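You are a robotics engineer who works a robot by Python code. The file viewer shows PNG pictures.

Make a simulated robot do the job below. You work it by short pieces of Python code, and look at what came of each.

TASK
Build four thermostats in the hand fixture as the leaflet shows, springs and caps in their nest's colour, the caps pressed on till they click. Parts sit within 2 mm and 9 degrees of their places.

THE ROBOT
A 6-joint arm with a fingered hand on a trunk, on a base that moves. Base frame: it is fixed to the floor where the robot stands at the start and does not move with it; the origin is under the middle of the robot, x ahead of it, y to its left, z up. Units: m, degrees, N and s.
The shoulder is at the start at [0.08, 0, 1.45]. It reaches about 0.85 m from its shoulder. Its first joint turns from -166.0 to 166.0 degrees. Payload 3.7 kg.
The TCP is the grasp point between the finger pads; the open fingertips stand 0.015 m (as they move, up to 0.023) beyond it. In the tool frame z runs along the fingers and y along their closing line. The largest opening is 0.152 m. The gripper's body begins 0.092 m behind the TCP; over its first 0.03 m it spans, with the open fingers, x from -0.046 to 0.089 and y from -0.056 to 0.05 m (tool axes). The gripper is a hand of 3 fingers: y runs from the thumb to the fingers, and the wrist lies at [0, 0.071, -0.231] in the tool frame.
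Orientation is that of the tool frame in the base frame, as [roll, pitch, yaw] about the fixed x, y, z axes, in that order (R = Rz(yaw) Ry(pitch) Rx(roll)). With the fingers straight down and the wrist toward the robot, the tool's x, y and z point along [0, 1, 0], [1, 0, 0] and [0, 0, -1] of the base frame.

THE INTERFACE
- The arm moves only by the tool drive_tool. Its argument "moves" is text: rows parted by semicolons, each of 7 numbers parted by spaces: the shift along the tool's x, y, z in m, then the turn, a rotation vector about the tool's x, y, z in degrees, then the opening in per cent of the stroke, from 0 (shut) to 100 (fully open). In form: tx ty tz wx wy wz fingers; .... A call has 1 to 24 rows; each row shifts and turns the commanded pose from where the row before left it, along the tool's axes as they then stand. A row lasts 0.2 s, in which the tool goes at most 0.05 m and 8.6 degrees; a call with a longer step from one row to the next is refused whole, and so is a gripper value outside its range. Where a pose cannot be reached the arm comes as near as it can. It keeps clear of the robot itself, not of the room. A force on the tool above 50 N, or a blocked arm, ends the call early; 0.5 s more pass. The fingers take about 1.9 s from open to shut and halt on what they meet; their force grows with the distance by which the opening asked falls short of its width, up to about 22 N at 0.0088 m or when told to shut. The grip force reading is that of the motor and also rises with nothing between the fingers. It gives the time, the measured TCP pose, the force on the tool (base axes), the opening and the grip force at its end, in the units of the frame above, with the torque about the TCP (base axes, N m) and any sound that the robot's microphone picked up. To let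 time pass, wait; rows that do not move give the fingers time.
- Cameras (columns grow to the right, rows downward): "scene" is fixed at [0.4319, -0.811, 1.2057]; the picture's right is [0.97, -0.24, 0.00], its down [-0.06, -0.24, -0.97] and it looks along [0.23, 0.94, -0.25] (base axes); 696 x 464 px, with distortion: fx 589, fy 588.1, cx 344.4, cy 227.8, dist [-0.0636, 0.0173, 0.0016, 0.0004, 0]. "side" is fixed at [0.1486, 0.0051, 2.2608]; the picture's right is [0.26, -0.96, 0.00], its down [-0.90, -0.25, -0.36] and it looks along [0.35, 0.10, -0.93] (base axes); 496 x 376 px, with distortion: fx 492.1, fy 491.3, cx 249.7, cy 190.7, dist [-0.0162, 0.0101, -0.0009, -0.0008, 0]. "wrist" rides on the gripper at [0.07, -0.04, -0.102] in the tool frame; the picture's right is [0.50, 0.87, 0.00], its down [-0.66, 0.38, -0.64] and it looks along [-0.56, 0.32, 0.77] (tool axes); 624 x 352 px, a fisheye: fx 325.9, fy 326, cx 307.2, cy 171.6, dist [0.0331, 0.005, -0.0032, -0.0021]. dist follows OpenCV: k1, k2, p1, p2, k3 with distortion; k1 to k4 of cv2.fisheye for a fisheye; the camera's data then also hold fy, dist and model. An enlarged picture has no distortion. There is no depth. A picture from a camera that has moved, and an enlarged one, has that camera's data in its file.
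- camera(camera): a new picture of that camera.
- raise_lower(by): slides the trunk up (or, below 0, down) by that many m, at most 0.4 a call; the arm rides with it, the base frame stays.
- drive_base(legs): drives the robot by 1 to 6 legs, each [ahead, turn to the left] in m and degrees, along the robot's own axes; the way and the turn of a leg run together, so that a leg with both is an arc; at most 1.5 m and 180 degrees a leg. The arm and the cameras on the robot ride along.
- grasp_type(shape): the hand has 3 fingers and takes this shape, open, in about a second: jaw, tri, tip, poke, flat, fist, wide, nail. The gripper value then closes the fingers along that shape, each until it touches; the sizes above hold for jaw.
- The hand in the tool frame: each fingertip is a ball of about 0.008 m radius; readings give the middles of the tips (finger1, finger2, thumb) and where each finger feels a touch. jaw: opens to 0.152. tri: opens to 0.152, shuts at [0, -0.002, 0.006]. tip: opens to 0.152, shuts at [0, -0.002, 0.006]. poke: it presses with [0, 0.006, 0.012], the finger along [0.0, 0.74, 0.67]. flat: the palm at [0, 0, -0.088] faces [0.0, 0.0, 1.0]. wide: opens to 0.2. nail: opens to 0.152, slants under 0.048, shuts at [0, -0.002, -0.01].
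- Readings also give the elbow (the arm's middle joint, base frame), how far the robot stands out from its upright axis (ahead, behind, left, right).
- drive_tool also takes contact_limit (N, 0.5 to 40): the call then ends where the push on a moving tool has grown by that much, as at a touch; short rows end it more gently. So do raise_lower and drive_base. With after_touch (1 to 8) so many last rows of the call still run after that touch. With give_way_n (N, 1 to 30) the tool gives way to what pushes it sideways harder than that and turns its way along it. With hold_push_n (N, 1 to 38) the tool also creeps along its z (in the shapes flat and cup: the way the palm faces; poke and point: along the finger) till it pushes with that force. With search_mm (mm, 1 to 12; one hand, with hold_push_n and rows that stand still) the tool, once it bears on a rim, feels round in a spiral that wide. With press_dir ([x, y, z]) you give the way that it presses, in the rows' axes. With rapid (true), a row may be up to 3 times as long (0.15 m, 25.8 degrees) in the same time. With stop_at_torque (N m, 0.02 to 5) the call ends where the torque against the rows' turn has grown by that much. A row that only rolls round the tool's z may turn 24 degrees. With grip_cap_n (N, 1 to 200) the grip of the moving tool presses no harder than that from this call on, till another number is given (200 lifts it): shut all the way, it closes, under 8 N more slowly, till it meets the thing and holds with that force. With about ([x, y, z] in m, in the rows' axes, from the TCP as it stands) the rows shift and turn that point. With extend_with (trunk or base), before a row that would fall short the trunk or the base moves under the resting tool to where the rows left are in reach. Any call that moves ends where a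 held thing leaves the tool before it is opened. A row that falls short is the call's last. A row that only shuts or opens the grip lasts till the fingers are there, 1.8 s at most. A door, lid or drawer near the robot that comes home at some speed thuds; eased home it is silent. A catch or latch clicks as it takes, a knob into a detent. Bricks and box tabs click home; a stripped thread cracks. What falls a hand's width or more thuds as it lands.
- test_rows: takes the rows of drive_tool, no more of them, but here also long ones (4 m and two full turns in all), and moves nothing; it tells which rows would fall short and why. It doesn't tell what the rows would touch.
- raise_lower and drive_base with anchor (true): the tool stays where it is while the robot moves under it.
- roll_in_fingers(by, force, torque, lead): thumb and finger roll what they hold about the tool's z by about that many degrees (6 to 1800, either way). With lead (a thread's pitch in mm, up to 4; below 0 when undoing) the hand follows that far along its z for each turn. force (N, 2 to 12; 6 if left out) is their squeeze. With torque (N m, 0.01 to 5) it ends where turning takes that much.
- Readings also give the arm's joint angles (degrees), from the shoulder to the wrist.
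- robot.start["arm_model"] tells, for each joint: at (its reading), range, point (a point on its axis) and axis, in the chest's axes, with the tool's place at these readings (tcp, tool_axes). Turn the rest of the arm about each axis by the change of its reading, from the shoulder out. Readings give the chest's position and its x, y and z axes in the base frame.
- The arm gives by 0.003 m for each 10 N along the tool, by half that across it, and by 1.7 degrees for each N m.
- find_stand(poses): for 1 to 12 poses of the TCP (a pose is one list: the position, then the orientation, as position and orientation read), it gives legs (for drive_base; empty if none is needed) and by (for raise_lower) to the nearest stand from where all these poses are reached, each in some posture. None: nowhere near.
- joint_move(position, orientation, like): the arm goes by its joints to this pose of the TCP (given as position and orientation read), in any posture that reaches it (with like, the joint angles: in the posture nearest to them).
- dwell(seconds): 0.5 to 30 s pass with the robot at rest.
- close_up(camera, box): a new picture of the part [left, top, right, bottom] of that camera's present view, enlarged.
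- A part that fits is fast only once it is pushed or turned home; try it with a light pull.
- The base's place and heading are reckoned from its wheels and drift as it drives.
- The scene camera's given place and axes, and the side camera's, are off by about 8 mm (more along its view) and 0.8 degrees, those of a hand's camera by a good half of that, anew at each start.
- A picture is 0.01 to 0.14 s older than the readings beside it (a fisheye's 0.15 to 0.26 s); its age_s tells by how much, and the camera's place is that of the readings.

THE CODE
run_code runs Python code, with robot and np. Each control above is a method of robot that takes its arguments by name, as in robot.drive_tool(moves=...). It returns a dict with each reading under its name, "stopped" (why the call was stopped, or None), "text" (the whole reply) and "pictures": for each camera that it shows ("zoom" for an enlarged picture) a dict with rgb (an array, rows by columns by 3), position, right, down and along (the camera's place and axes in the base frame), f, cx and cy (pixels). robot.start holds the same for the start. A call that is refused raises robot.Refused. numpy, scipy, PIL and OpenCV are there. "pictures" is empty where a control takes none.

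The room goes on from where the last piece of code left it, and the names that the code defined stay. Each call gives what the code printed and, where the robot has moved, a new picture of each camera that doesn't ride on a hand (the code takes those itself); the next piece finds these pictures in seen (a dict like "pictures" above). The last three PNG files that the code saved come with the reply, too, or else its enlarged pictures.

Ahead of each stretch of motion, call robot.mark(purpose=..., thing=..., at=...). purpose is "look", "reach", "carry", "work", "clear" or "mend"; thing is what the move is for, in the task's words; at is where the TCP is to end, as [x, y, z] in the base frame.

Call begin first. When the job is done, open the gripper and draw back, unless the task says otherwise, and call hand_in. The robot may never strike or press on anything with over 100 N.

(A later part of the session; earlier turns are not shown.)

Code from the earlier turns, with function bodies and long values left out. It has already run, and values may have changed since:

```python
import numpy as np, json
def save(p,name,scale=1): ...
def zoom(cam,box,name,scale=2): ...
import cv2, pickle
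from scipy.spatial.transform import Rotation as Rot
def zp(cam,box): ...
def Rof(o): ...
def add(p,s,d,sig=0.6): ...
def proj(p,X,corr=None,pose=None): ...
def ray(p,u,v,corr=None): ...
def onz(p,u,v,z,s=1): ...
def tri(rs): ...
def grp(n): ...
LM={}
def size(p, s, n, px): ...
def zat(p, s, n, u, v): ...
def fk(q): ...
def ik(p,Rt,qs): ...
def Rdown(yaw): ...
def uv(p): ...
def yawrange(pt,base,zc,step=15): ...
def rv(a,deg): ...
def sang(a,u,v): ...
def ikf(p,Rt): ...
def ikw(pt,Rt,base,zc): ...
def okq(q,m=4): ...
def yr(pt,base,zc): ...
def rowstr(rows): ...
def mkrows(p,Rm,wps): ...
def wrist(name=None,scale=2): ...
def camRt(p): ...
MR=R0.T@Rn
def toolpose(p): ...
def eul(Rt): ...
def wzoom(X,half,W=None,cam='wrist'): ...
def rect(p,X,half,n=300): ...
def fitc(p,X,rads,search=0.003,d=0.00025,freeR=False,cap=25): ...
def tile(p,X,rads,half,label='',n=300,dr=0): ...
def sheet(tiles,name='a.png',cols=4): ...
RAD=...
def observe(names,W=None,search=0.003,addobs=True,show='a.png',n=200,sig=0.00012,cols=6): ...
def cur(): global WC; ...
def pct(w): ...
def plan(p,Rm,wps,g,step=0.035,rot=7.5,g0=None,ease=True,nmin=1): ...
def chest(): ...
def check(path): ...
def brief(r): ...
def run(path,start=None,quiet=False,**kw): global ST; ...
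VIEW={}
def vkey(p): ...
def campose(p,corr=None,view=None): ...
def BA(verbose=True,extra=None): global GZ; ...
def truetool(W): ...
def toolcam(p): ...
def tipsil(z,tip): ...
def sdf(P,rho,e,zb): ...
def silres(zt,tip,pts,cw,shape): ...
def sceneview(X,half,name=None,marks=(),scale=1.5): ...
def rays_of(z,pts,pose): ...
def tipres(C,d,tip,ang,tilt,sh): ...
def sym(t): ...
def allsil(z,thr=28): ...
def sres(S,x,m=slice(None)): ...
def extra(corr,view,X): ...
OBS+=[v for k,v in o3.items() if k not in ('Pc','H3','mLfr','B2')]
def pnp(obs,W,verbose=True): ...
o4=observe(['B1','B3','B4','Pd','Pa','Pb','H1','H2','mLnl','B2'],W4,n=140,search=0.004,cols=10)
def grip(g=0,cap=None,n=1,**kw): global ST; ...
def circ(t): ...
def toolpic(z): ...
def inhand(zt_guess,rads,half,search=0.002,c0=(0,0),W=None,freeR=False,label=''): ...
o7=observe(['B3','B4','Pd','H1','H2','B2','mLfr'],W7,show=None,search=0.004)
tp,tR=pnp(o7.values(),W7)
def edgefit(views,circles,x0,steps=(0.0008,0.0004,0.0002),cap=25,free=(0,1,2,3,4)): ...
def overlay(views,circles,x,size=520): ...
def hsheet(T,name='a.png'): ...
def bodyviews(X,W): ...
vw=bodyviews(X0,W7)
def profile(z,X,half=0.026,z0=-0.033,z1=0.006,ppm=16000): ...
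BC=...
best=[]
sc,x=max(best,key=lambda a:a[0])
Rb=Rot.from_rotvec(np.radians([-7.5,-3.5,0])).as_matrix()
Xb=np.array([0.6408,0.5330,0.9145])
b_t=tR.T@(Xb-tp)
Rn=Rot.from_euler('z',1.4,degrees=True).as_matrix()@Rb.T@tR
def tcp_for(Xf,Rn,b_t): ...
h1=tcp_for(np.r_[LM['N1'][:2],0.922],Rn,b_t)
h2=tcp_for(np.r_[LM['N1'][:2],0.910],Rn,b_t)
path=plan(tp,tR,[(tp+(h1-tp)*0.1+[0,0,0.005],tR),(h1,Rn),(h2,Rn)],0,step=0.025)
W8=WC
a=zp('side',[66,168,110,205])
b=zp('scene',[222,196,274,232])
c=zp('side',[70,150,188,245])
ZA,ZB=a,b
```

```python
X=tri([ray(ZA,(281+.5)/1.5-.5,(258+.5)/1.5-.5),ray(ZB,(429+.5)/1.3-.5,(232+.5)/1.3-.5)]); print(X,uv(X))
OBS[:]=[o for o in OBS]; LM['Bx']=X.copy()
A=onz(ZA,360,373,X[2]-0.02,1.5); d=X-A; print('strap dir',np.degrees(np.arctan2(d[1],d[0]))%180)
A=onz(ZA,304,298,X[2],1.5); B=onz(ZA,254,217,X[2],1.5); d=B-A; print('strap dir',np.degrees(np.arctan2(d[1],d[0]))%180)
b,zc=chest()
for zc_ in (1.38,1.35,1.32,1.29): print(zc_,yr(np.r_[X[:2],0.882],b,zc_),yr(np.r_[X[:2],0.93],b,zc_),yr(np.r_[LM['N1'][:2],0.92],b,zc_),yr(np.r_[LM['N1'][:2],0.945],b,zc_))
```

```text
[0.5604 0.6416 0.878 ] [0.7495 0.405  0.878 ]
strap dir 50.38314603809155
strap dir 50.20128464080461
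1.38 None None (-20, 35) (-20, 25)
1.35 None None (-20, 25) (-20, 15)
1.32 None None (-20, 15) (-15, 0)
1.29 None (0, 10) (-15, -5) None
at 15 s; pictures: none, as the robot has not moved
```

```python
robot.mark(purpose='mend',thing='thermostat body (first)',at=[LM['B3'][0],LM['B3'][1],0.92])
ST=robot.grasp_type(shape='nail'); brief(ST)
p,Rm=cur(); p=np.array(ST['position'])*0.5+p*0.5
path=plan(p,Rm,[(np.r_[LM['B3'][:2],0.92],61.8)],pct(0.040),g0=pct(0.1),step=0.012); print(len(path),check(path))
r=run(path,start=(p,Rm)); W9=WC; save(W9,'b.png',1.5)
tp,tR=truetool(W9); z=sceneview(tp+[0,0,0.02],0.05,'a.png',[tp+tR@t for t in np.array(ST['fingertips'])],1.6)
```

```text
t: 16.0 | contact_force: [0.7, -0.1, -0.4] | wrist_torque: [0.02, -0.03, -0.02] | grip_width: 0.1433 | grip_force: 0.1 | fingertips: [[0.0689, 0.0399, 0.0083], [-0.068, 0.0389, 0.0095], [-0.0006, -0.0811, 0.0076]] | joint angles: [-60.8, 37.8, 0.0, 65.6, 30.1, -76.4, 130.6] | trunk travel left (down, up): [-0.742, 0.098]
7 []
t: 18.2 | contact_force: [0.6, -0.8, 0.2] | wrist_torque: [-0.02, 0.0, 0.0] | grip_width: 0.0488 | grip_force: 0.2 | fingertips: [[0.026, 0.0145, -0.0106], [-0.0243, 0.014, -0.0102], [0.0, -0.031, -0.0075]] | joint angles: [-65.9, 40.9, 0.0, 57.6, 40.0, -93.9, 98.1] | joints allow a turn about the tool's z of: [70.0, -40.0] | trunk travel left (down, up): [-0.742, 0.098]
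pose [0.5653 0.5036 0.9203] [-179.93   -0.07   62.05] err mm [-1.08 -1.52  0.27]
at 18 s; pictures: scene, side, b.png, a.png
```

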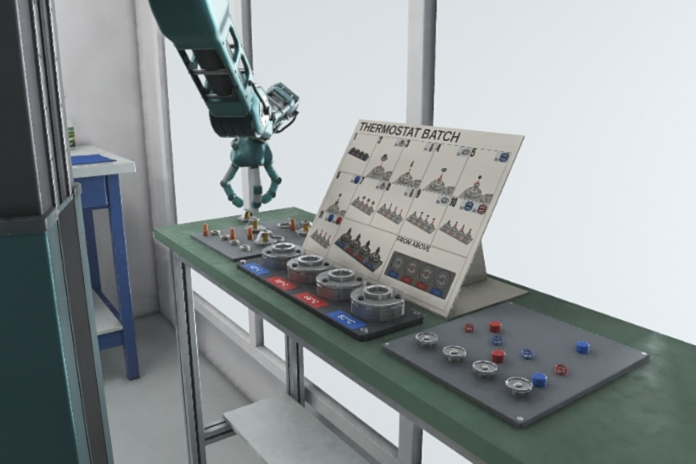

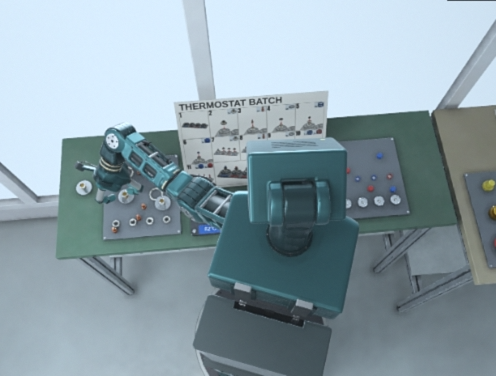

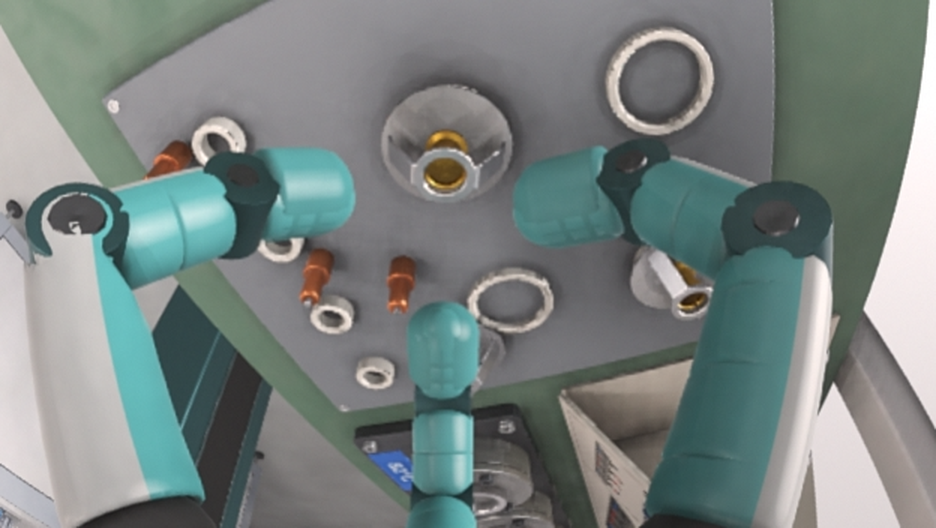

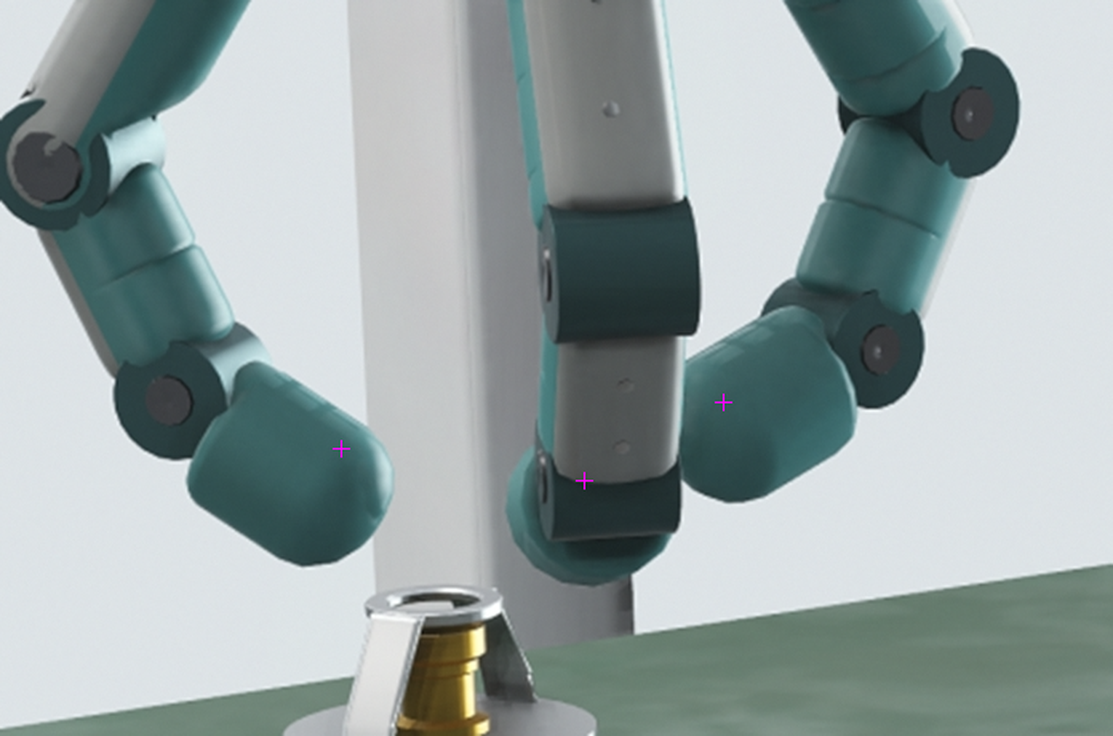

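```python
def extra(corr,view,X): return (MR@corr['wrist'][:3]-np.array([0.0019,0.00385,0.0002]))/np.array([0.0002,0.0002,0.0008])
def observe(names,W,search=0.003,freeR=False,sig=0.00012,Z=None):
    out={}
    for nm in names:
        c=proj(W,LM[nm])
        if not(8<c[0]<616 and 8<c[1]<344): continue
        rads=RAD[nm[0]]; r0=rads[0][0] if isinstance(rads[0],tuple) else rads[0]
        z=Z[nm][0] if Z and nm in Z else wzoom(LM[nm],r0+0.012,W)
        im=rect(z,LM[nm],r0+0.002,40).astype(float); teal=((im[...,1]+im[...,2])/2-im[...,0]>22)&(im[...,2]>0.85*im[...,1])&(im[...,2]<1.25*im[...,1])
        if teal.mean()>0.45: continue
        X,sc,dr=fitc(z,LM[nm],rads,search=search,freeR=freeR); q=proj(z,X); out[nm]=(z,nm,q[0],q[1],z['f']*sig/0.2,X,sc/len(rads))
    return out
GONE={'B1'}
def locate(names,W=None,show='a.png',n=130,verbose=True,free=(),minsc=11):
    W=W or wrist(); k=vkey(W); p0,R0_=toolpose(W)
    VIEW[k]=np.r_[(np.array(ST['position'])-p0)*0.6,0,0,0]
    names=[a for a in names if a not in GONE]; big=[a for a in names if a[0] not in 'Pm' and a not in free]
    o=observe(big,W,search=0.005); pnp([v[:5] for v in o.values() if v[6]>minsc],W,False)
    o=observe(names,W,search=0.0012,Z=o); good={a:v for a,v in o.items() if v[6]>minsc}
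    tp,tR=pnp([v[:5] for a,v in good.items() if a not in free],W,False); T=[]; txt={}
    for a,v in o.items():
        X=onz(v[0],v[2],v[3],LM[a][2]); txt[a]=tuple(np.round((X-LM[a])[:2]*1000,1).tolist()); rads=RAD[a[0]]; r0=rads[0][0] if isinstance(rads[0],tuple) else rads[0]
        T.append(tile(v[0],X,rads,r0+0.004,a+('' if a in good else ' x'),n))
    if show and T: sheet(T,show,10)
    if verbose: print('tool',tp,eul(tR).round(2),'vs reading',((tp-ST['position'])*1000).round(1),'resid',{a:b for a,b in txt.items() if a in good})
    return tp,tR,good
OBS+=[v for k,v in o4.items() if k not in ('mLnl','B2')]+[v for k,v in o7.items() if k not in ('B2',)]
s=BA(extra=extra,verbose=False)
LEFT=['B2','B3','B4','H1','H2','H3','H4','Pa','Pb','Pc','Pd','mLnl','mLnr','mLfl','mLfr','FLf','FLn','N1']
W9=wrist(); tp,tR,o9=locate(LEFT,W9)
```

```text
tool [0.5662 0.5042 0.92  ] [-179.94   -0.12   61.98] vs reading [0.9 0.4 0.8] resid {'B2': (-0.0, 0.0), 'B3': (-0.6, -0.7), 'H1': (-0.2, 0.1), 'H2': (0.0, -0.0), 'H3': (0.1, 0.1), 'H4': (0.1, 0.1), 'Pb': (0.0, -0.0), 'Pc': (0.0, -0.0), 'mLnl': (0.0, -0.0), 'mLnr': (-0.1, -0.2), 'FLf': (-0.1, 0.1), 'FLn': (-0.0, -0.1), 'N1': (0.0, -0.0)}
at 18 s; pictures: a.png
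```

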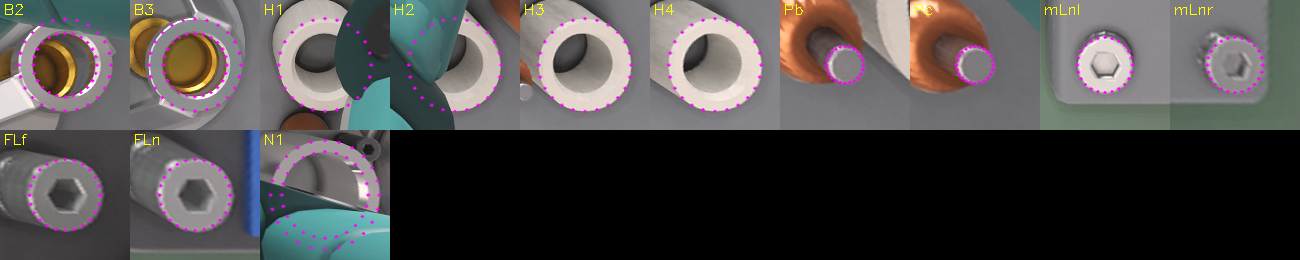

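```python
def moved(nm,X):
    new=nm+'o%d'%len(OBS)
    if any(o[1]==nm for o in OBS):
        LM[new]=LM[nm].copy(); OBS[:]=[(o[0],new)+tuple(o[2:]) if o[1]==nm else o for o in OBS]
    LM[nm]=np.array(X,float)
def grp(n):
    if n[0]=='m': return 'mat'
    if n[0] in 'PHFNnLDCS': return n[0]
    if n[0]=='B': return 'Bx' if n.startswith('Bx') else 'B'
    return n
def seenat(o,nm): v=o[nm]; return onz(v[0],v[2],v[3],LM[nm][2])
tp,tR,o9=locate(LEFT,W9,show=None,free=('B3',),verbose=False); moved('B3',seenat(o9,'B3')); OBS+=[v[:5] for v in o9.values()]
print(LM['B3'],GZ['mat'])
robot.mark(purpose='reach',thing='thermostat body (first)',at=[LM['B3'][0],LM['B3'][1],0.874])
ST=robot.grasp_type(shape='jaw')
G=pct(0.057); c=LM['B3'][:2]; Rg=Rdown(61.8)
path=[(np.r_[c,z],Rg,G) for z in (0.918,0.916,0.914,0.912,0.910,0.908,0.904,0.897,0.889,0.883,0.880)]
r=run(path,start=(tp,tR)); tp,tR,o=locate(LEFT,free=('B3',)); print('body-tool',(seenat(o,'B3')-tp)*1000)
```

```text
[0.5656 0.5034 0.8865] 0.8578167408036568
t: 21.9 | contact_force: [-0.5, -0.4, -0.5] | wrist_torque: [-0.01, 0.0, 0.01] | grip_width: 0.0562 | grip_force: 0.1 | fingertips: [[0.0321, 0.0175, 0.0046], [-0.0311, 0.0179, 0.006], [0.0002, -0.0379, 0.0063]] | joint angles: [-65.9, 41.7, 0.0, 47.3, 39.9, -86.8, 92.6] | joints allow a turn about the tool's z of: [70.0, -20.0] | trunk travel left (down, up): [-0.742, 0.098]
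pose [0.5659 0.5031 0.8804] [179.94   0.17  61.75] err mm [ 0.32 -0.35  0.35]
tool [0.5659 0.5031 0.8815] [179.98   0.24  61.62] vs reading [ 1.1 -1.2  1.4] resid {'B3': (-0.0, -0.1), 'H2': (0.0, 0.1), 'H3': (0.1, 0.1), 'H4': (0.1, 0.2), 'Pb': (0.0, 0.1), 'Pc': (-0.0, -0.1), 'mLnl': (-0.0, -0.0), 'mLnr': (-0.1, -0.2), 'FLf': (0.1, -0.2), 'FLn': (-0.0, 0.1)}
body-tool [-0.3102  0.233   4.924 ]
at 22 s; pictures: scene, side, a.png
```

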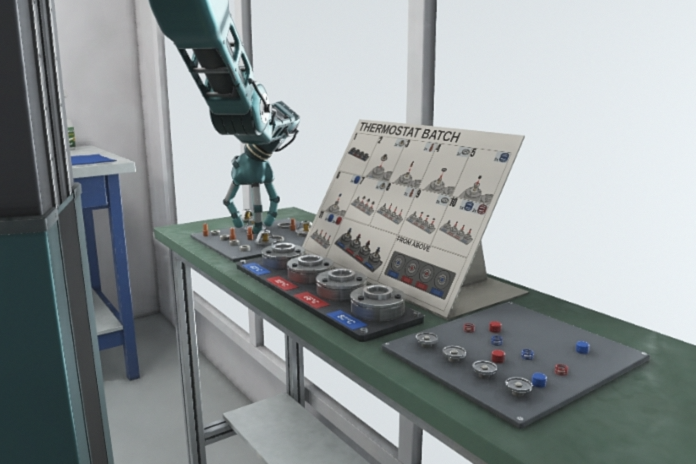

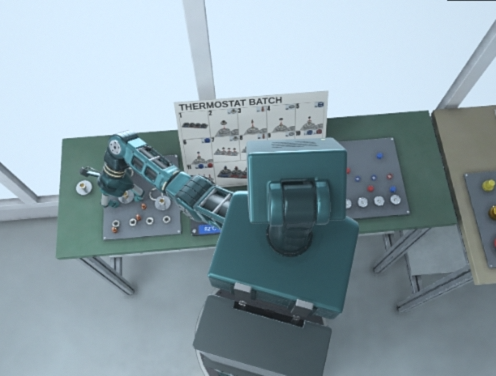

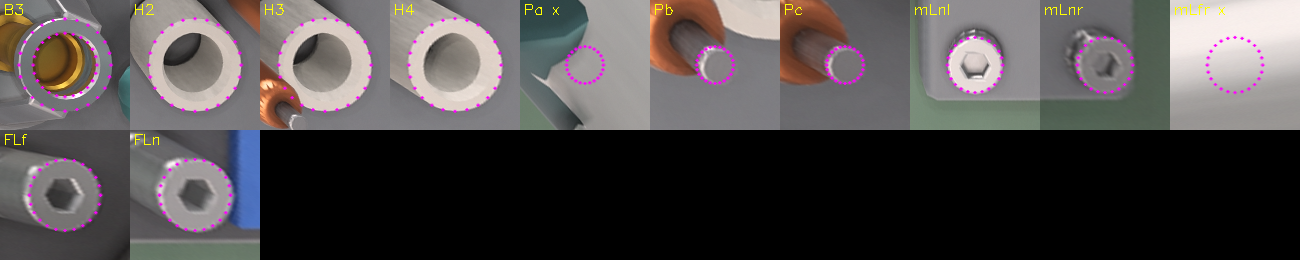

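```python
X=seenat(o,'B3'); path=[(np.r_[X[:2],z],Rg,G) for z in (0.878,0.8755,0.8745)]
r=run(path,start=(tp,tR),quiet=True)
robot.mark(purpose='work',thing='thermostat body (first): grip',at=[X[0],X[1],0.873])
ST=robot.drive_tool(moves=rowstr([[0,0,0,0,0,0,G]]*3+[[0,0,0,0,0,0,0]]*2),hold_push_n=6,grip_cap_n=6); brief(ST)
tp,tR,o=locate(LEFT,free=('B3',),show=None); print('body in tool',tR.T@(seenat(o,'B3')-tp)*1000)
z=sceneview(LM['B3']-[0,0,0.012],0.042,'a.png',[],1.5)
```

```text
pose [0.5657 0.5033 0.8752] [179.95   0.02  61.71] err mm [ 0.11 -0.04  0.66]
t: 24.8 | contact_force: [-0.3, -0.2, 6.6] | mean force: [0.26, -0.04, 5.37] | wrist_torque: [0.0, -0.01, 0.01] | grip_width: 0.0442 | grip_force: 5.4 | fingertips: [[0.0258, 0.0155, 0.0053], [-0.0261, 0.0149, 0.0061], [0.0002, -0.029, 0.0057]] | touch: [[0.0228, 0.0126, 0.0096], [-0.0225, 0.0129, 0.0099], [-0.0006, -0.0251, 0.0086]] | joint angles: [-65.9, 42.1, 0.0, 44.9, 40.0, -85.1, 91.3] | joints allow a turn about the tool's z of: [70.0, -20.0] | trunk travel left (down, up): [-0.742, 0.098]
tool [0.5654 0.5043 0.8744] [-179.94   -0.02   61.63] vs reading [-1.1  0.4  0.9] resid {'B3': (0.1, 0.4), 'H2': (-0.0, 0.1), 'H3': (0.1, 0.1), 'H4': (0.1, 0.2), 'Pa': (-0.0, -0.1), 'Pb': (0.1, 0.1), 'Pc': (-0.1, -0.2), 'mLnl': (-0.0, -0.0), 'mLnr': (-0.1, -0.3), 'mLfr': (0.0, 0.0), 'FLf': (0.0, -0.3), 'FLn': (-0.1, 0.0)}
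body in tool [ -0.1928   0.4709 -12.0598]
at 25 s; pictures: scene, side, a.png
```

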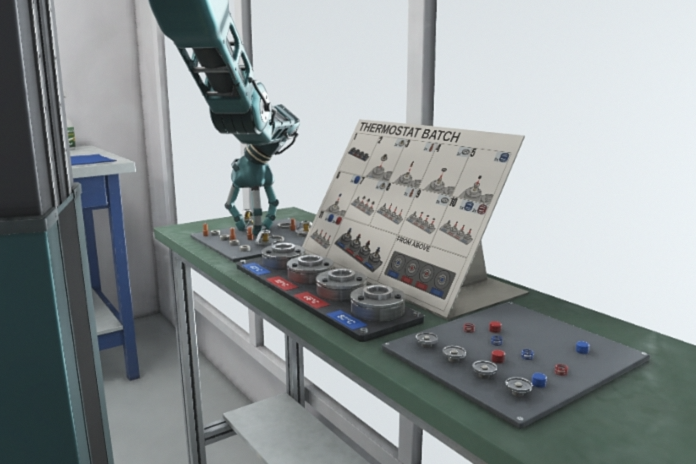

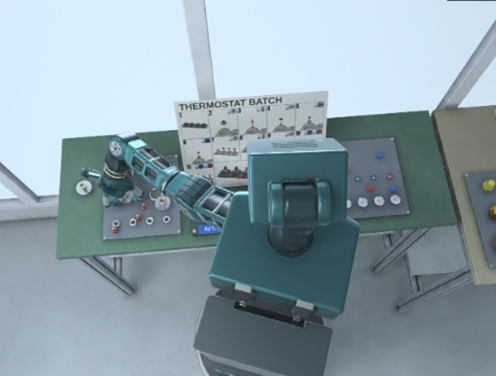

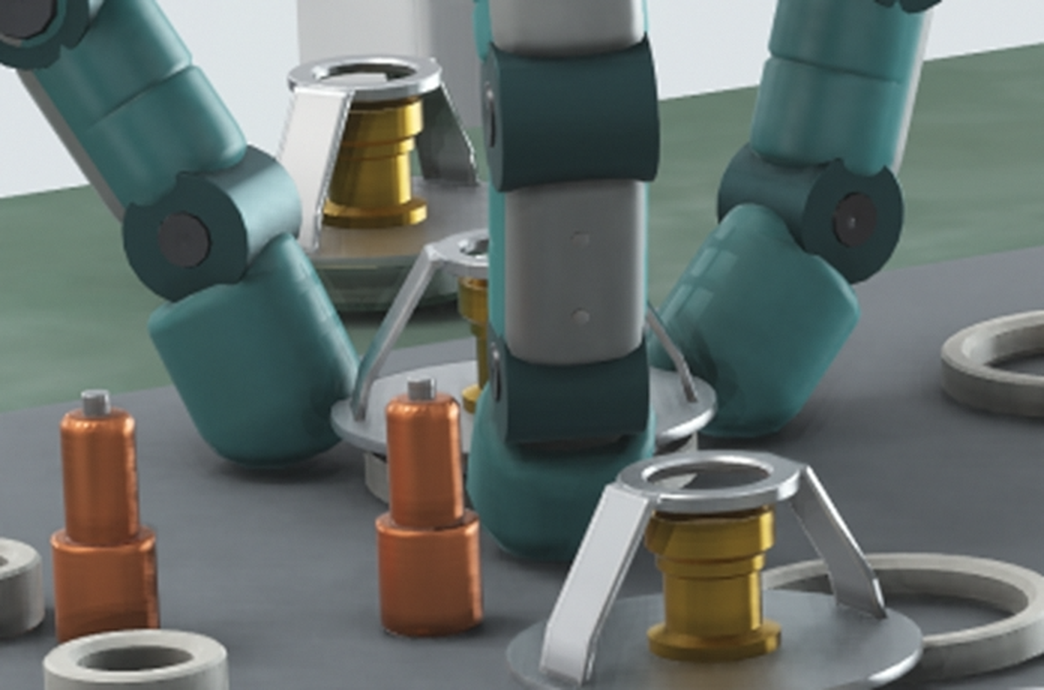

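```python
Xa,_=inhand(-0.0121,RAD['B'],0.012,label='before')
robot.mark(purpose='carry',thing='thermostat body (first)',at=[X[0],X[1],0.878])
ST=robot.drive_tool(moves=rowstr([[0,0,-0.0025,0,0,0,0]]*2)); brief(ST); print(ST['position'])
Xa,i1=inhand(-0.0121,RAD['B'],0.012,label='lifted')
ST=robot.dwell(seconds=1.5); brief(ST)
Xa,i2=inhand(-0.0121,RAD['B'],0.012,label='after 1.5 s')
sheet([cv2.resize(i,(350,350)) for i in (i1,i2)])
```

```text
before in tool mm [ -0.17   0.46 -12.1 ] score 43.1 dr 0.00
t: 25.6 | contact_force: [0.8, 0.9, 2.3] | wrist_torque: [0.04, -0.01, -0.02] | grip_width: 0.0433 | grip_force: 5.8 | fingertips: [[0.0258, 0.0155, 0.0053], [-0.0249, 0.0137, 0.0051], [-0.0004, -0.0276, 0.0063]] | touch: [[0.0203, 0.012, 0.0063], [-0.0218, 0.0116, 0.0099], [-0.0006, -0.0224, 0.0056]] | joint angles: [-65.9, 41.7, 0.0, 46.5, 39.9, -86.0, 92.1] | joints allow a turn about the tool's z of: [70.0, -20.0] | trunk travel left (down, up): [-0.742, 0.098]
[0.565, 0.5025, 0.8759]
lifted in tool mm [ -1.87   1.01 -12.1 ] score 39.6 dr 0.00
t: 27.1 | contact_force: [0.4, 1.4, 2.2] | mean force: [0.25, 0.32, 2.71] | wrist_torque: [-0.06, -0.02, 0.02] | grip_width: 0.0433 | grip_force: 5.6 | fingertips: [[0.026, 0.0153, 0.0052], [-0.0251, 0.0141, 0.0058], [-0.0004, -0.0276, 0.0063]] | touch: [[0.0207, 0.0132, 0.0062], [-0.0214, 0.0117, 0.0104], [0.0003, -0.0219, 0.0053]] | joint angles: [-65.9, 41.9, 0.0, 46.1, 39.9, -85.9, 92.0] | trunk travel left (down, up): [-0.742, 0.098]
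after 1.5 s in tool mm [ -2.19   1.81 -12.1 ] score 27.8 dr 0.00
at 27 s; pictures: scene, side, a.png
```

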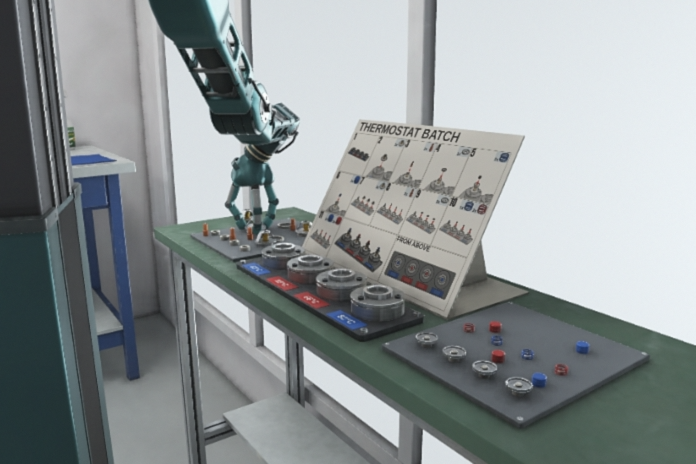

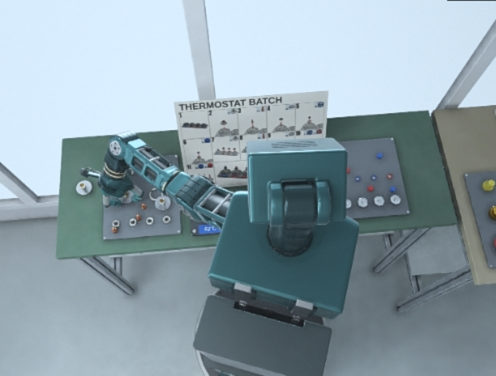

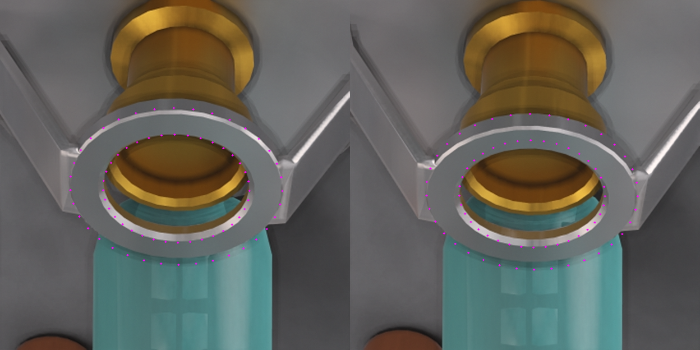

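```python
Wt=wrist(); tp,tR,o=locate([a for a in LEFT if a!='B3'],Wt,show=None)
z=sceneview(LM['B3']-[0,0,0.012],0.042,'a.png',[],1.5)
zw=wzoom(LM['B3']-[0,0,0.014],0.042,Wt); vw=[(zw,campose(zw)),(z,campose(z))]
best=[]
for rx,ry in [(7,0),(4,0),(9,1)]:
    x,sc=edgefit(vw,BC,np.r_[LM['B3'][:2]+[0,-0.0005],0.868,np.radians([rx,ry])],steps=(0.0006,0.0003,0.0002)); best.append((sc,x)); print(x[:3],np.degrees(x[3:]),sc)
sc,x=max(best,key=lambda a:a[0]); print('in tool',tR.T@(x[:3]-tp)*1000)
hsheet(overlay(vw,BC,x,620)[:1],'b.png')
```

```text
tool [0.5655 0.5035 0.8768] [179.95   0.22  61.6 ] vs reading [0.5 0.8 0.7] resid {'H2': (-0.0, 0.1), 'H3': (0.1, 0.1), 'H4': (0.1, 0.2), 'Pa': (-0.0, -0.1), 'Pb': (0.1, 0.2), 'Pc': (-0.1, -0.2), 'mLnl': (-0.0, -0.0), 'mLnr': (-0.1, -0.2), 'mLfr': (0.0, 0.0), 'FLf': (0.0, -0.3), 'FLn': (-0.1, 0.1)}
[0.566  0.5025 0.8684] [7.5666 0.0053] 100.660614
[0.566  0.5025 0.8684] [7.4978 0.0461] 100.83531
[0.566  0.5025 0.8684] [7.4859 0.0586] 100.782455
in tool [-0.6238  0.8724  8.4189]
at 27 s; pictures: a.png, b.png
```

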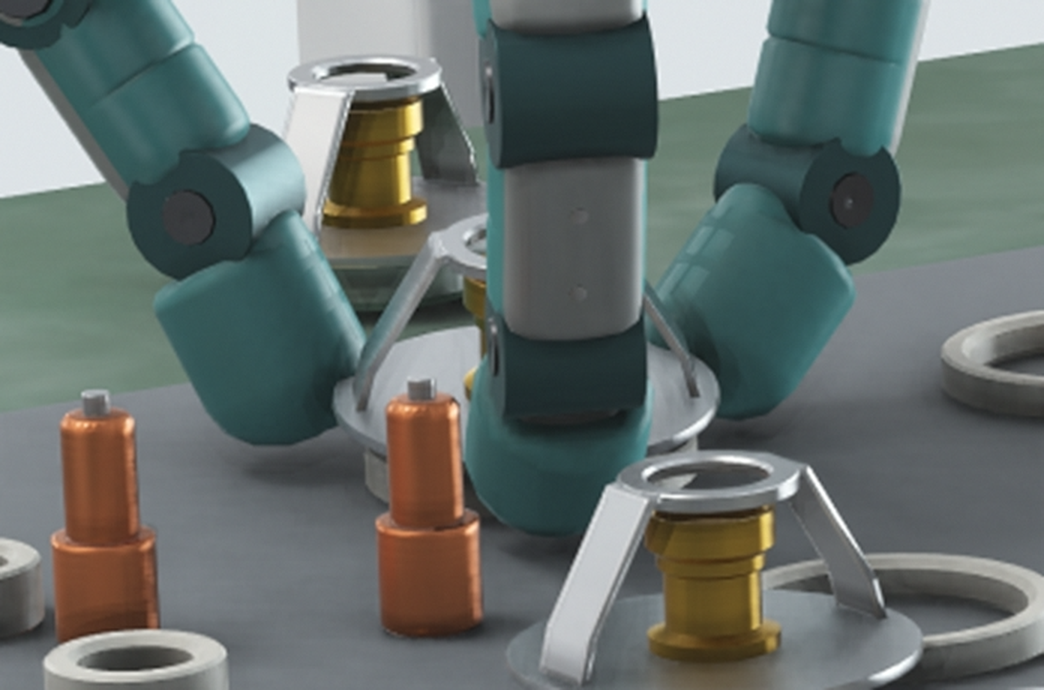

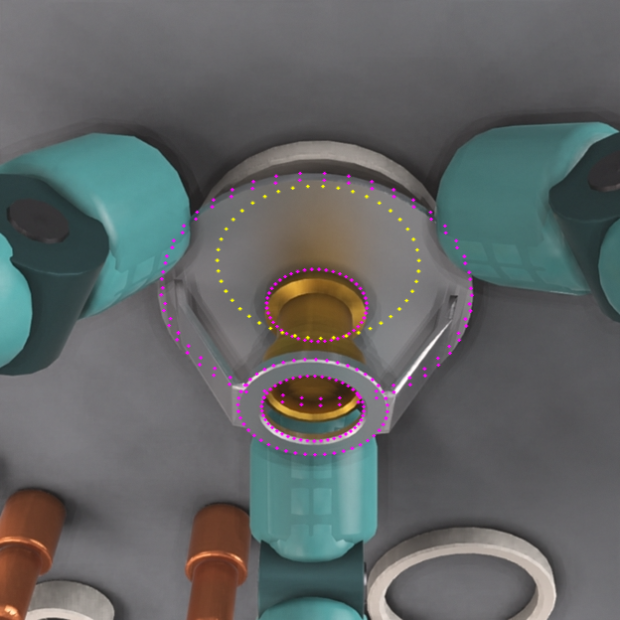

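```python
robot.mark(purpose='mend',thing='thermostat body (first): grip anew at the waist',at=[LM['B3'][0],LM['B3'][1],0.885])
Rg=Rdown(61.8); c=np.r_[LM['B3'][:2],0]; yo=0.0065
path=[(np.r_[tp[:2],0.8752],Rg,pct(0.05))]+[(np.r_[tp[:2],0.8752],Rg,pct(0.054))]*2+[(np.r_[tp[:2],0.880],Rg,pct(0.054)),(np.r_[tp[:2],0.8855],Rg,pct(0.054)),(c+Rg[:,1]*yo*0.6+[0,0,0.886],Rg,pct(0.048)),(c+Rg[:,1]*yo+[0,0,0.8855],Rg,pct(0.042))]
r=run(path,start=(tp,tR))
tp,tR,o=locate(LEFT,free=('B3',),show=None); print('body in tool',tR.T@(seenat(o,'B3')-tp)*1000)
z=sceneview(LM['B3']-[0,0,0.008],0.042,'a.png',[],1.2); save(wzoom(LM['B3']-[0,0,0.01],0.045),'b.png',1)
```

```text
t: 29.6 | contact_force: [-1.2, 0.0, -0.2] | wrist_torque: [-0.03, -0.02, -0.01] | grip_width: 0.042 | grip_force: 0.0 | fingertips: [[0.0248, 0.0138, 0.006], [-0.0261, 0.0152, 0.0064], [0.0003, -0.0286, 0.0064]] | joint angles: [-65.2, 40.8, 0.0, 50.0, 40.0, -88.5, 92.6] | joints allow a turn about the tool's z of: [70.0, -20.0] | trunk travel left (down, up): [-0.742, 0.098]
pose [0.57   0.4982 0.885 ] [-179.97   -0.34   62.15] err mm [-1.36 -2.18 -0.54]
tool [0.5707 0.5    0.8847] [-179.9    -0.25   62.1 ] vs reading [ 0.8 -0.3 -0.2] resid {'B3': (0.4, -0.1), 'H1': (-0.1, 0.0), 'H2': (0.0, 0.1), 'H3': (0.1, 0.1), 'H4': (0.1, 0.2), 'Pa': (0.0, -0.1), 'Pb': (0.0, 0.1), 'Pc': (-0.0, -0.1), 'mLnl': (-0.0, 0.0), 'mLnr': (-0.1, -0.2), 'FLf': (0.1, -0.3), 'FLn': (-0.1, 0.1)}
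body in tool [ 0.7747 -5.734  -1.7622]
at 30 s; pictures: scene, side, a.png, b.png
```

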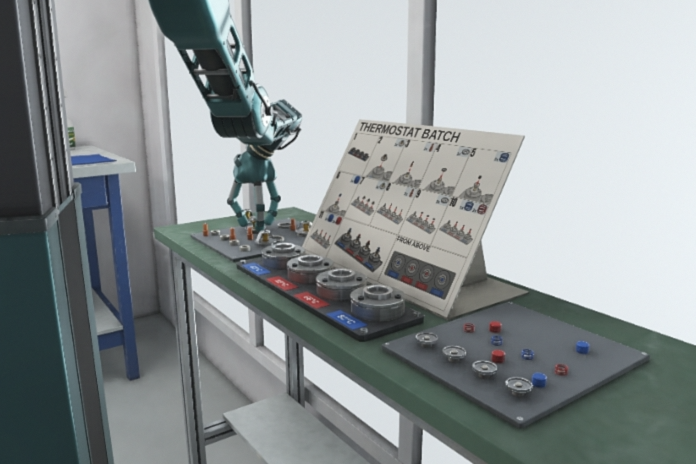

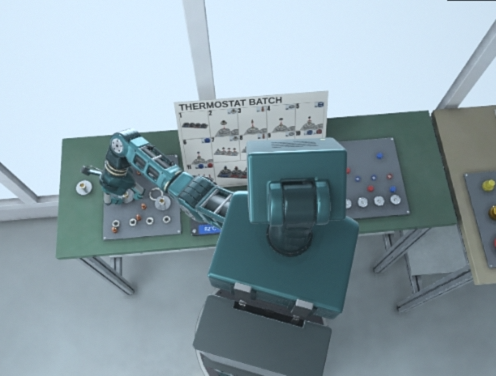

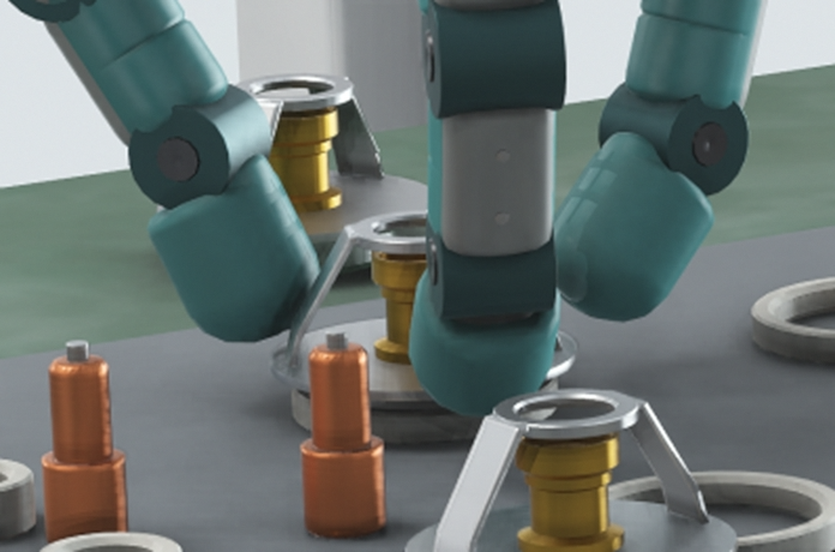

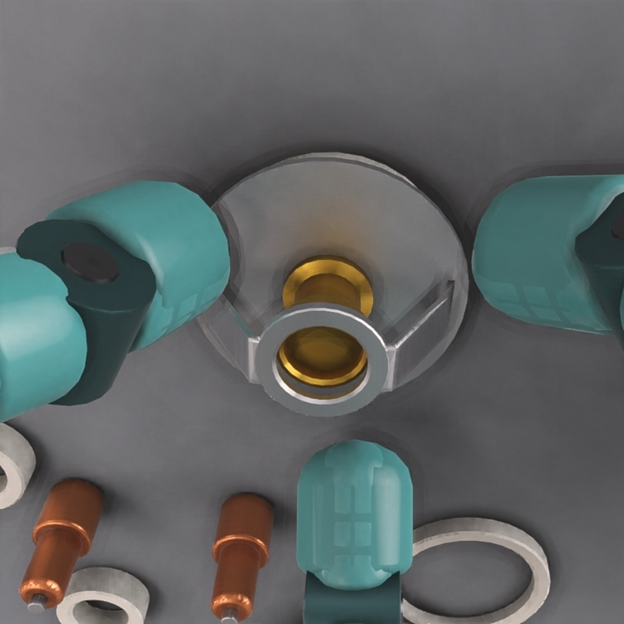

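```python
X=seenat(o,'B3'); lone=np.array([np.cos(np.radians(150)),np.sin(np.radians(150)),0])
tg=np.r_[X[:2],0.885]-Rg@lone*0.0065; G=pct(0.042)
robot.mark(purpose='mend',thing='thermostat body (first): grip anew at the waist',at=list(tg))
r=run(plan(tp,tR,[(tg,Rg)],G,step=0.006),start=(tp,tR),quiet=True)
r=grip(0,4,n=3)
tp,tR,o=locate(LEFT,free=('B3',),show=None); print('body in tool',tR.T@(seenat(o,'B3')-tp)*1000 if 'B3' in o else None)
z=sceneview(LM['B3']-[0,0,0.008],0.042,'a.png',[],1.2); save(wzoom(LM['B3']-[0,0,0.01],0.045),'b.png',1)
```

```text
pose [0.5654 0.5103 0.885 ] [179.85   0.    61.75] err mm [-0.36  0.45  0.01]
t: 32.8 | contact_force: [0.4, -0.4, -1.2] | mean force: [0.12, -0.27, -0.12] | wrist_torque: [0.03, -0.01, 0.01] | grip_width: 0.0084 | grip_force: 3.9 | fingertips: [[0.0066, 0.0041, 0.0059], [-0.017, 0.0099, 0.0066], [-0.0004, -0.0085, 0.0061]] | touch: [[0.0027, 0.0027, 0.006], [-0.0122, 0.0072, 0.0066], [-0.0028, -0.0035, 0.0043]] | joint angles: [-66.1, 43.4, 0.0, 45.0, 39.9, -86.0, 92.2] | joints allow a turn about the tool's z of: [70.0, -20.0] | trunk travel left (down, up): [-0.742, 0.098]
tool [0.5668 0.5104 0.8847] [179.93   0.09  61.78] vs reading [-0.3  0.8  0.2] resid {'B3': (-0.2, -0.3), 'H1': (-0.1, 0.0), 'H3': (0.1, 0.2), 'H4': (0.1, 0.2), 'Pa': (0.0, -0.0), 'Pb': (0.1, 0.2), 'Pc': (-0.1, -0.1), 'Pd': (0.0, -0.0), 'mLnl': (-0.0, -0.0), 'mLnr': (-0.1, -0.2), 'mLfr': (-0.0, 0.1), 'FLf': (0.1, -0.3), 'FLn': (-0.0, 0.0)}
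body in tool [-7.0906  2.2148 -1.7838]
at 33 s; pictures: scene, side, a.png, b.png
```

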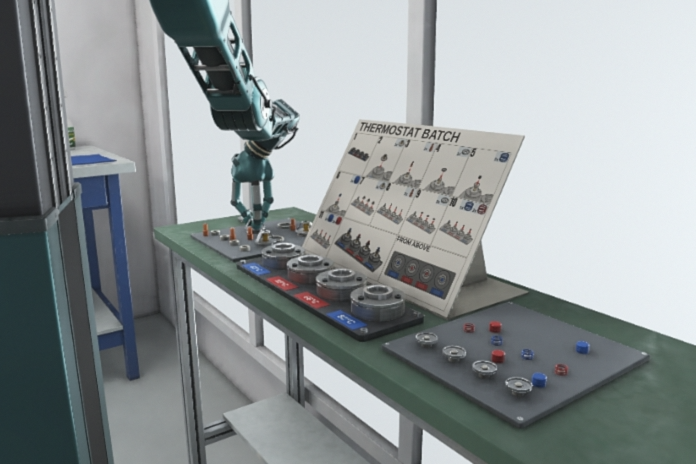

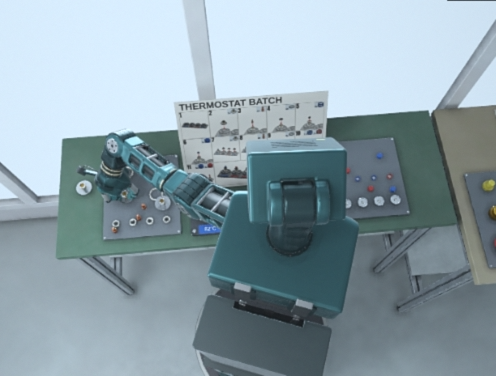

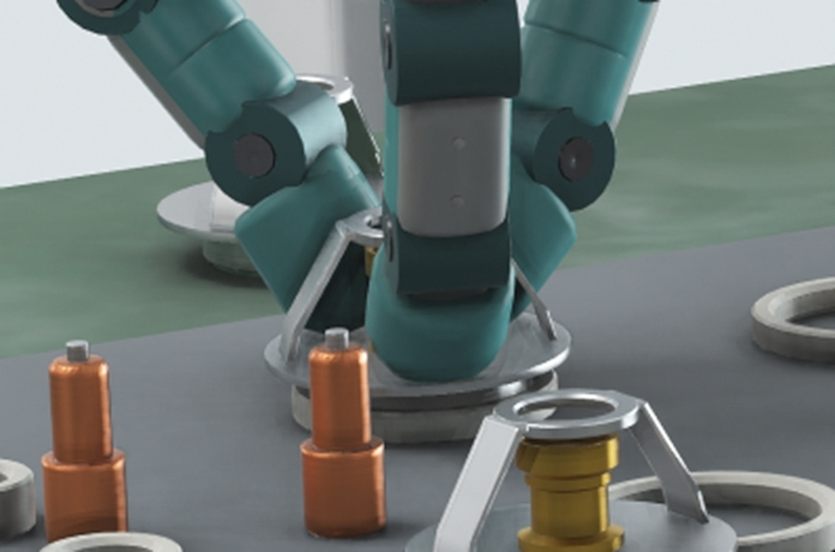

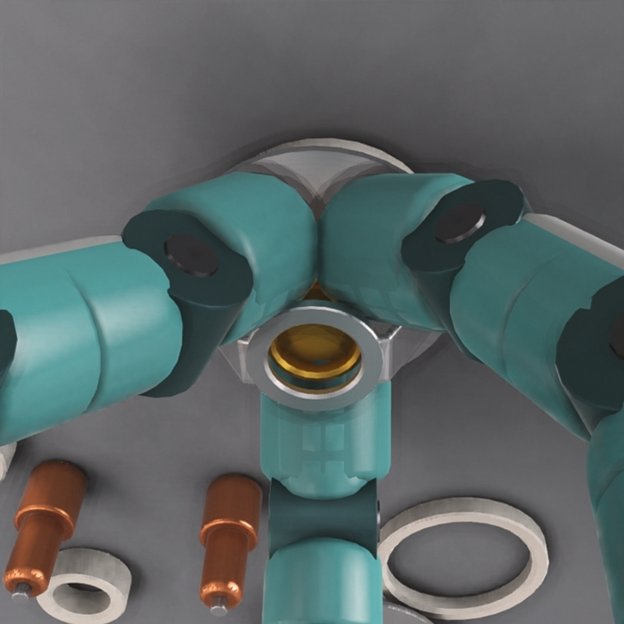

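```python
def ringin(c0=(-0.006,0.003),z=-0.0018,label='',search=0.003): return inhand(z,RAD['B'],0.014,c0=c0,search=search,label=label)
Xa,i0=ringin(label='before')
robot.mark(purpose='carry',thing='thermostat body (first)',at=[LM['N1'][0],LM['N1'][1],0.912])
r=run([(tp+[0,0,dz],tR,0) for dz in (0.002,0.005,0.008,0.011)],start=(tp,tR),grip_cap_n=6)
Xa,i1=ringin(label='lifted')
ST=robot.dwell(seconds=1.0); brief(ST)
Xa,i2=ringin(label='1 s later')
z=sceneview(LM['B3']+[0,0,0.0],0.042,None,[],1.2)
hsheet([cv2.resize(i,(380,380)) for i in (i0,i2)]+[cv2.resize(z['rgb'],(575,380))])
```

```text
before in tool mm [-7.08  2.23 -1.8 ] score 41.3 dr 0.00
t: 34.1 | contact_force: [0.3, -0.2, 0.7] | wrist_torque: [0.03, 0.03, -0.01] | grip_width: 0.0074 | grip_force: 6.5 | fingertips: [[0.0059, 0.0041, 0.0059], [-0.017, 0.0099, 0.0066], [-0.0008, -0.0087, 0.0054]] | touch: [[0.0022, 0.0025, 0.0064], [-0.0142, 0.0064, 0.0066], [-0.0031, -0.0037, 0.004]] | joint angles: [-66.2, 42.9, 0.0, 48.4, 39.8, -88.3, 94.1] | joints allow a turn about the tool's z of: [70.0, -20.0] | trunk travel left (down, up): [-0.742, 0.098]
pose [0.5659 0.5106 0.896 ] [-179.98    0.     61.9 ] err mm [-0.94  0.19  0.33]
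lifted in tool mm [-7.75  2.54 -1.8 ] score 40.7 dr 0.00
t: 35.1 | contact_force: [0.3, 0.6, -0.4] | mean force: [0.04, 0.23, -0.37] | wrist_torque: [0.01, 0.0, -0.01] | grip_width: 0.0078 | grip_force: 5.6 | fingertips: [[0.0059, 0.0041, 0.0059], [-0.017, 0.0099, 0.0066], [-0.0008, -0.0087, 0.0054]] | touch: [[0.0013, 0.0046, 0.005], [-0.0146, 0.0068, 0.0065], [-0.0018, -0.0054, 0.0064]] | joint angles: [-66.2, 42.9, 0.0, 48.3, 39.8, -88.2, 94.0] | trunk travel left (down, up): [-0.742, 0.098]
1 s later in tool mm [-7.78  2.38 -1.8 ] score 39.4 dr 0.00
at 35 s; pictures: scene, side, a.png
```

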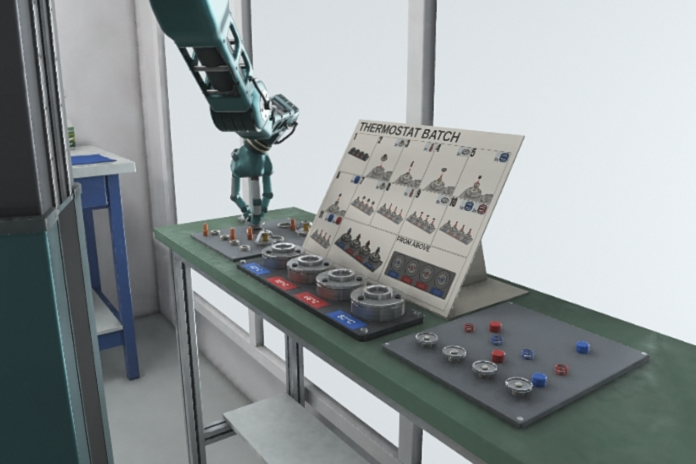

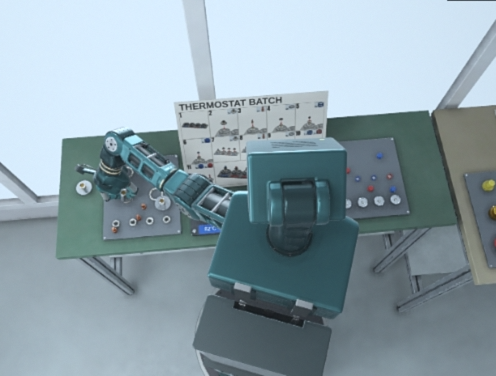

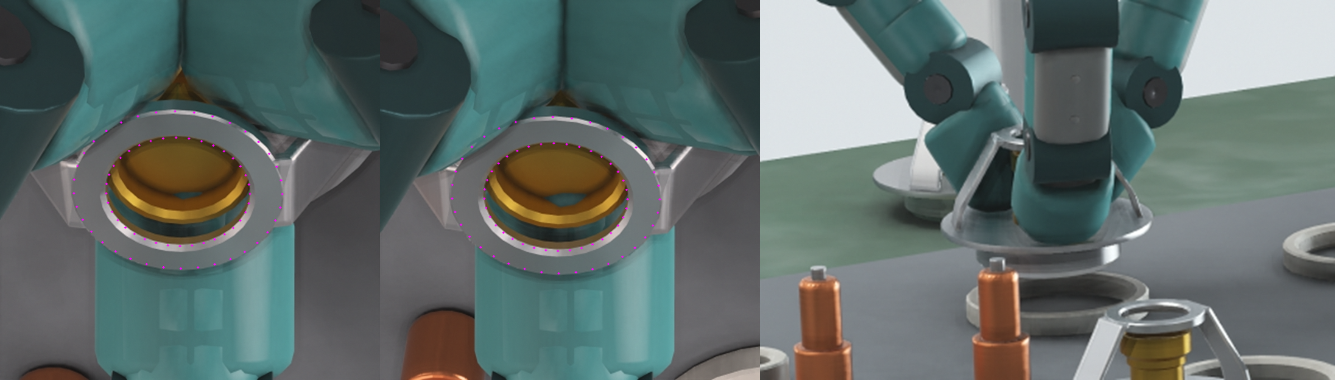

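```python
NEST=['N1','N2','N3','N4','n1a','n1b','n1c','n2a','n2b','n2c','n3a','n3b','n3c','n4a','n4b','n4c','FLf','FLn','FRf','FRn','mLnr','H3','H4','mRnl']
tp,tR,o=locate([a for a in LEFT if a!='B3'],show=None,verbose=False); GONE.add('B3')
b_t=np.array([-0.0075,0.0025,0]); Rn=Rdown(-9.5)
h=tcp_for(np.r_[LM['N1'][:2],0.926],Rn,b_t)
path=plan(tp,tR,[(np.r_[tp[:2]+(h-tp)[:2]*0.03,0.922],tR),(np.r_[tp[:2]+(h-tp)[:2]*0.2,0.938],52),(h+[0,0,0.012],Rn),(h,Rn)],0,step=0.028); print(len(path),check(path))
robot.mark(purpose='carry',thing='thermostat body (first)',at=list(h))
r=run(path,start=(tp,tR)); Wn=WC
tp,tR,o=locate(NEST,Wn,show='b.png'); Xa,i0=ringin(label='at nest')
X0=tp+tR@Xa-[0,0,0.02]; zw=wzoom(X0,0.04,Wn); zc_=wzoom(X0-[0,0,0.003],0.03,cam='scene'); vw=[(zw,campose(zw)),(zc_,campose(zc_))]
BC=[(0.0101,0.020,(0,1)),(0.0069,0.020,(0,)),(0.0231,0,(0,1)),(0.0231,-0.0015,(0,1)),(0.0157,-0.0086,(1,))]
x,sc=edgefit(vw,BC,np.r_[X0,0,0],steps=(0.0006,0.0003,0.0002)); print(x[:3],np.degrees(x[3:]),sc,'off nest',(x[:3]-LM['N1'])*1000)
hsheet(overlay(vw,BC,x,560))
```

```text
13 []
t: 38.2 | contact_force: [0.1, -0.6, -0.2] | wrist_torque: [0.0, 0.02, 0.01] | grip_width: 0.0083 | grip_force: 6.7 | fingertips: [[0.0059, 0.0041, 0.0059], [-0.017, 0.0099, 0.0066], [-0.0008, -0.0087, 0.0054]] | touch: [[0.002, 0.0036, 0.0069], [-0.014, 0.006, 0.0064], [-0.003, -0.0054, 0.0046]] | joint angles: [-46.4, -4.4, 0.0, 128.7, 21.0, -89.4, 152.2] | joints allow a turn about the tool's z of: [20.0, -50.0] | trunk travel left (down, up): [-0.742, 0.098]
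pose [0.5991 0.2499 0.9263] [-179.87   -0.18   -9.57] err mm [0.38 0.11 0.28]
tool [0.5981 0.2474 0.927 ] [-179.87    0.06   -9.7 ] vs reading [-0.6 -1.6  1.3] resid {'N2': (-0.1, -0.1), 'N3': (-0.0, 0.1), 'n1a': (0.7, 0.9), 'n1c': (-0.1, 0.1), 'n2a': (-0.0, -0.1), 'n2b': (0.1, 0.0), 'n2c': (0.3, -0.1), 'n3a': (-0.1, -0.1), 'n3c': (0.1, 0.0), 'FLf': (-0.1, 0.0), 'H3': (0.1, -0.0), 'H4': (0.1, -0.2)}
at nest in tool mm [-7.69  2.21 -1.8 ] score 40.4 dr 0.00
[0.5913 0.2471 0.9102] [-0.1328  0.6329] 105.246994 off nest [ 0.409  -1.4662 17.2744]
at 38 s; pictures: scene, side, b.png, a.png
```

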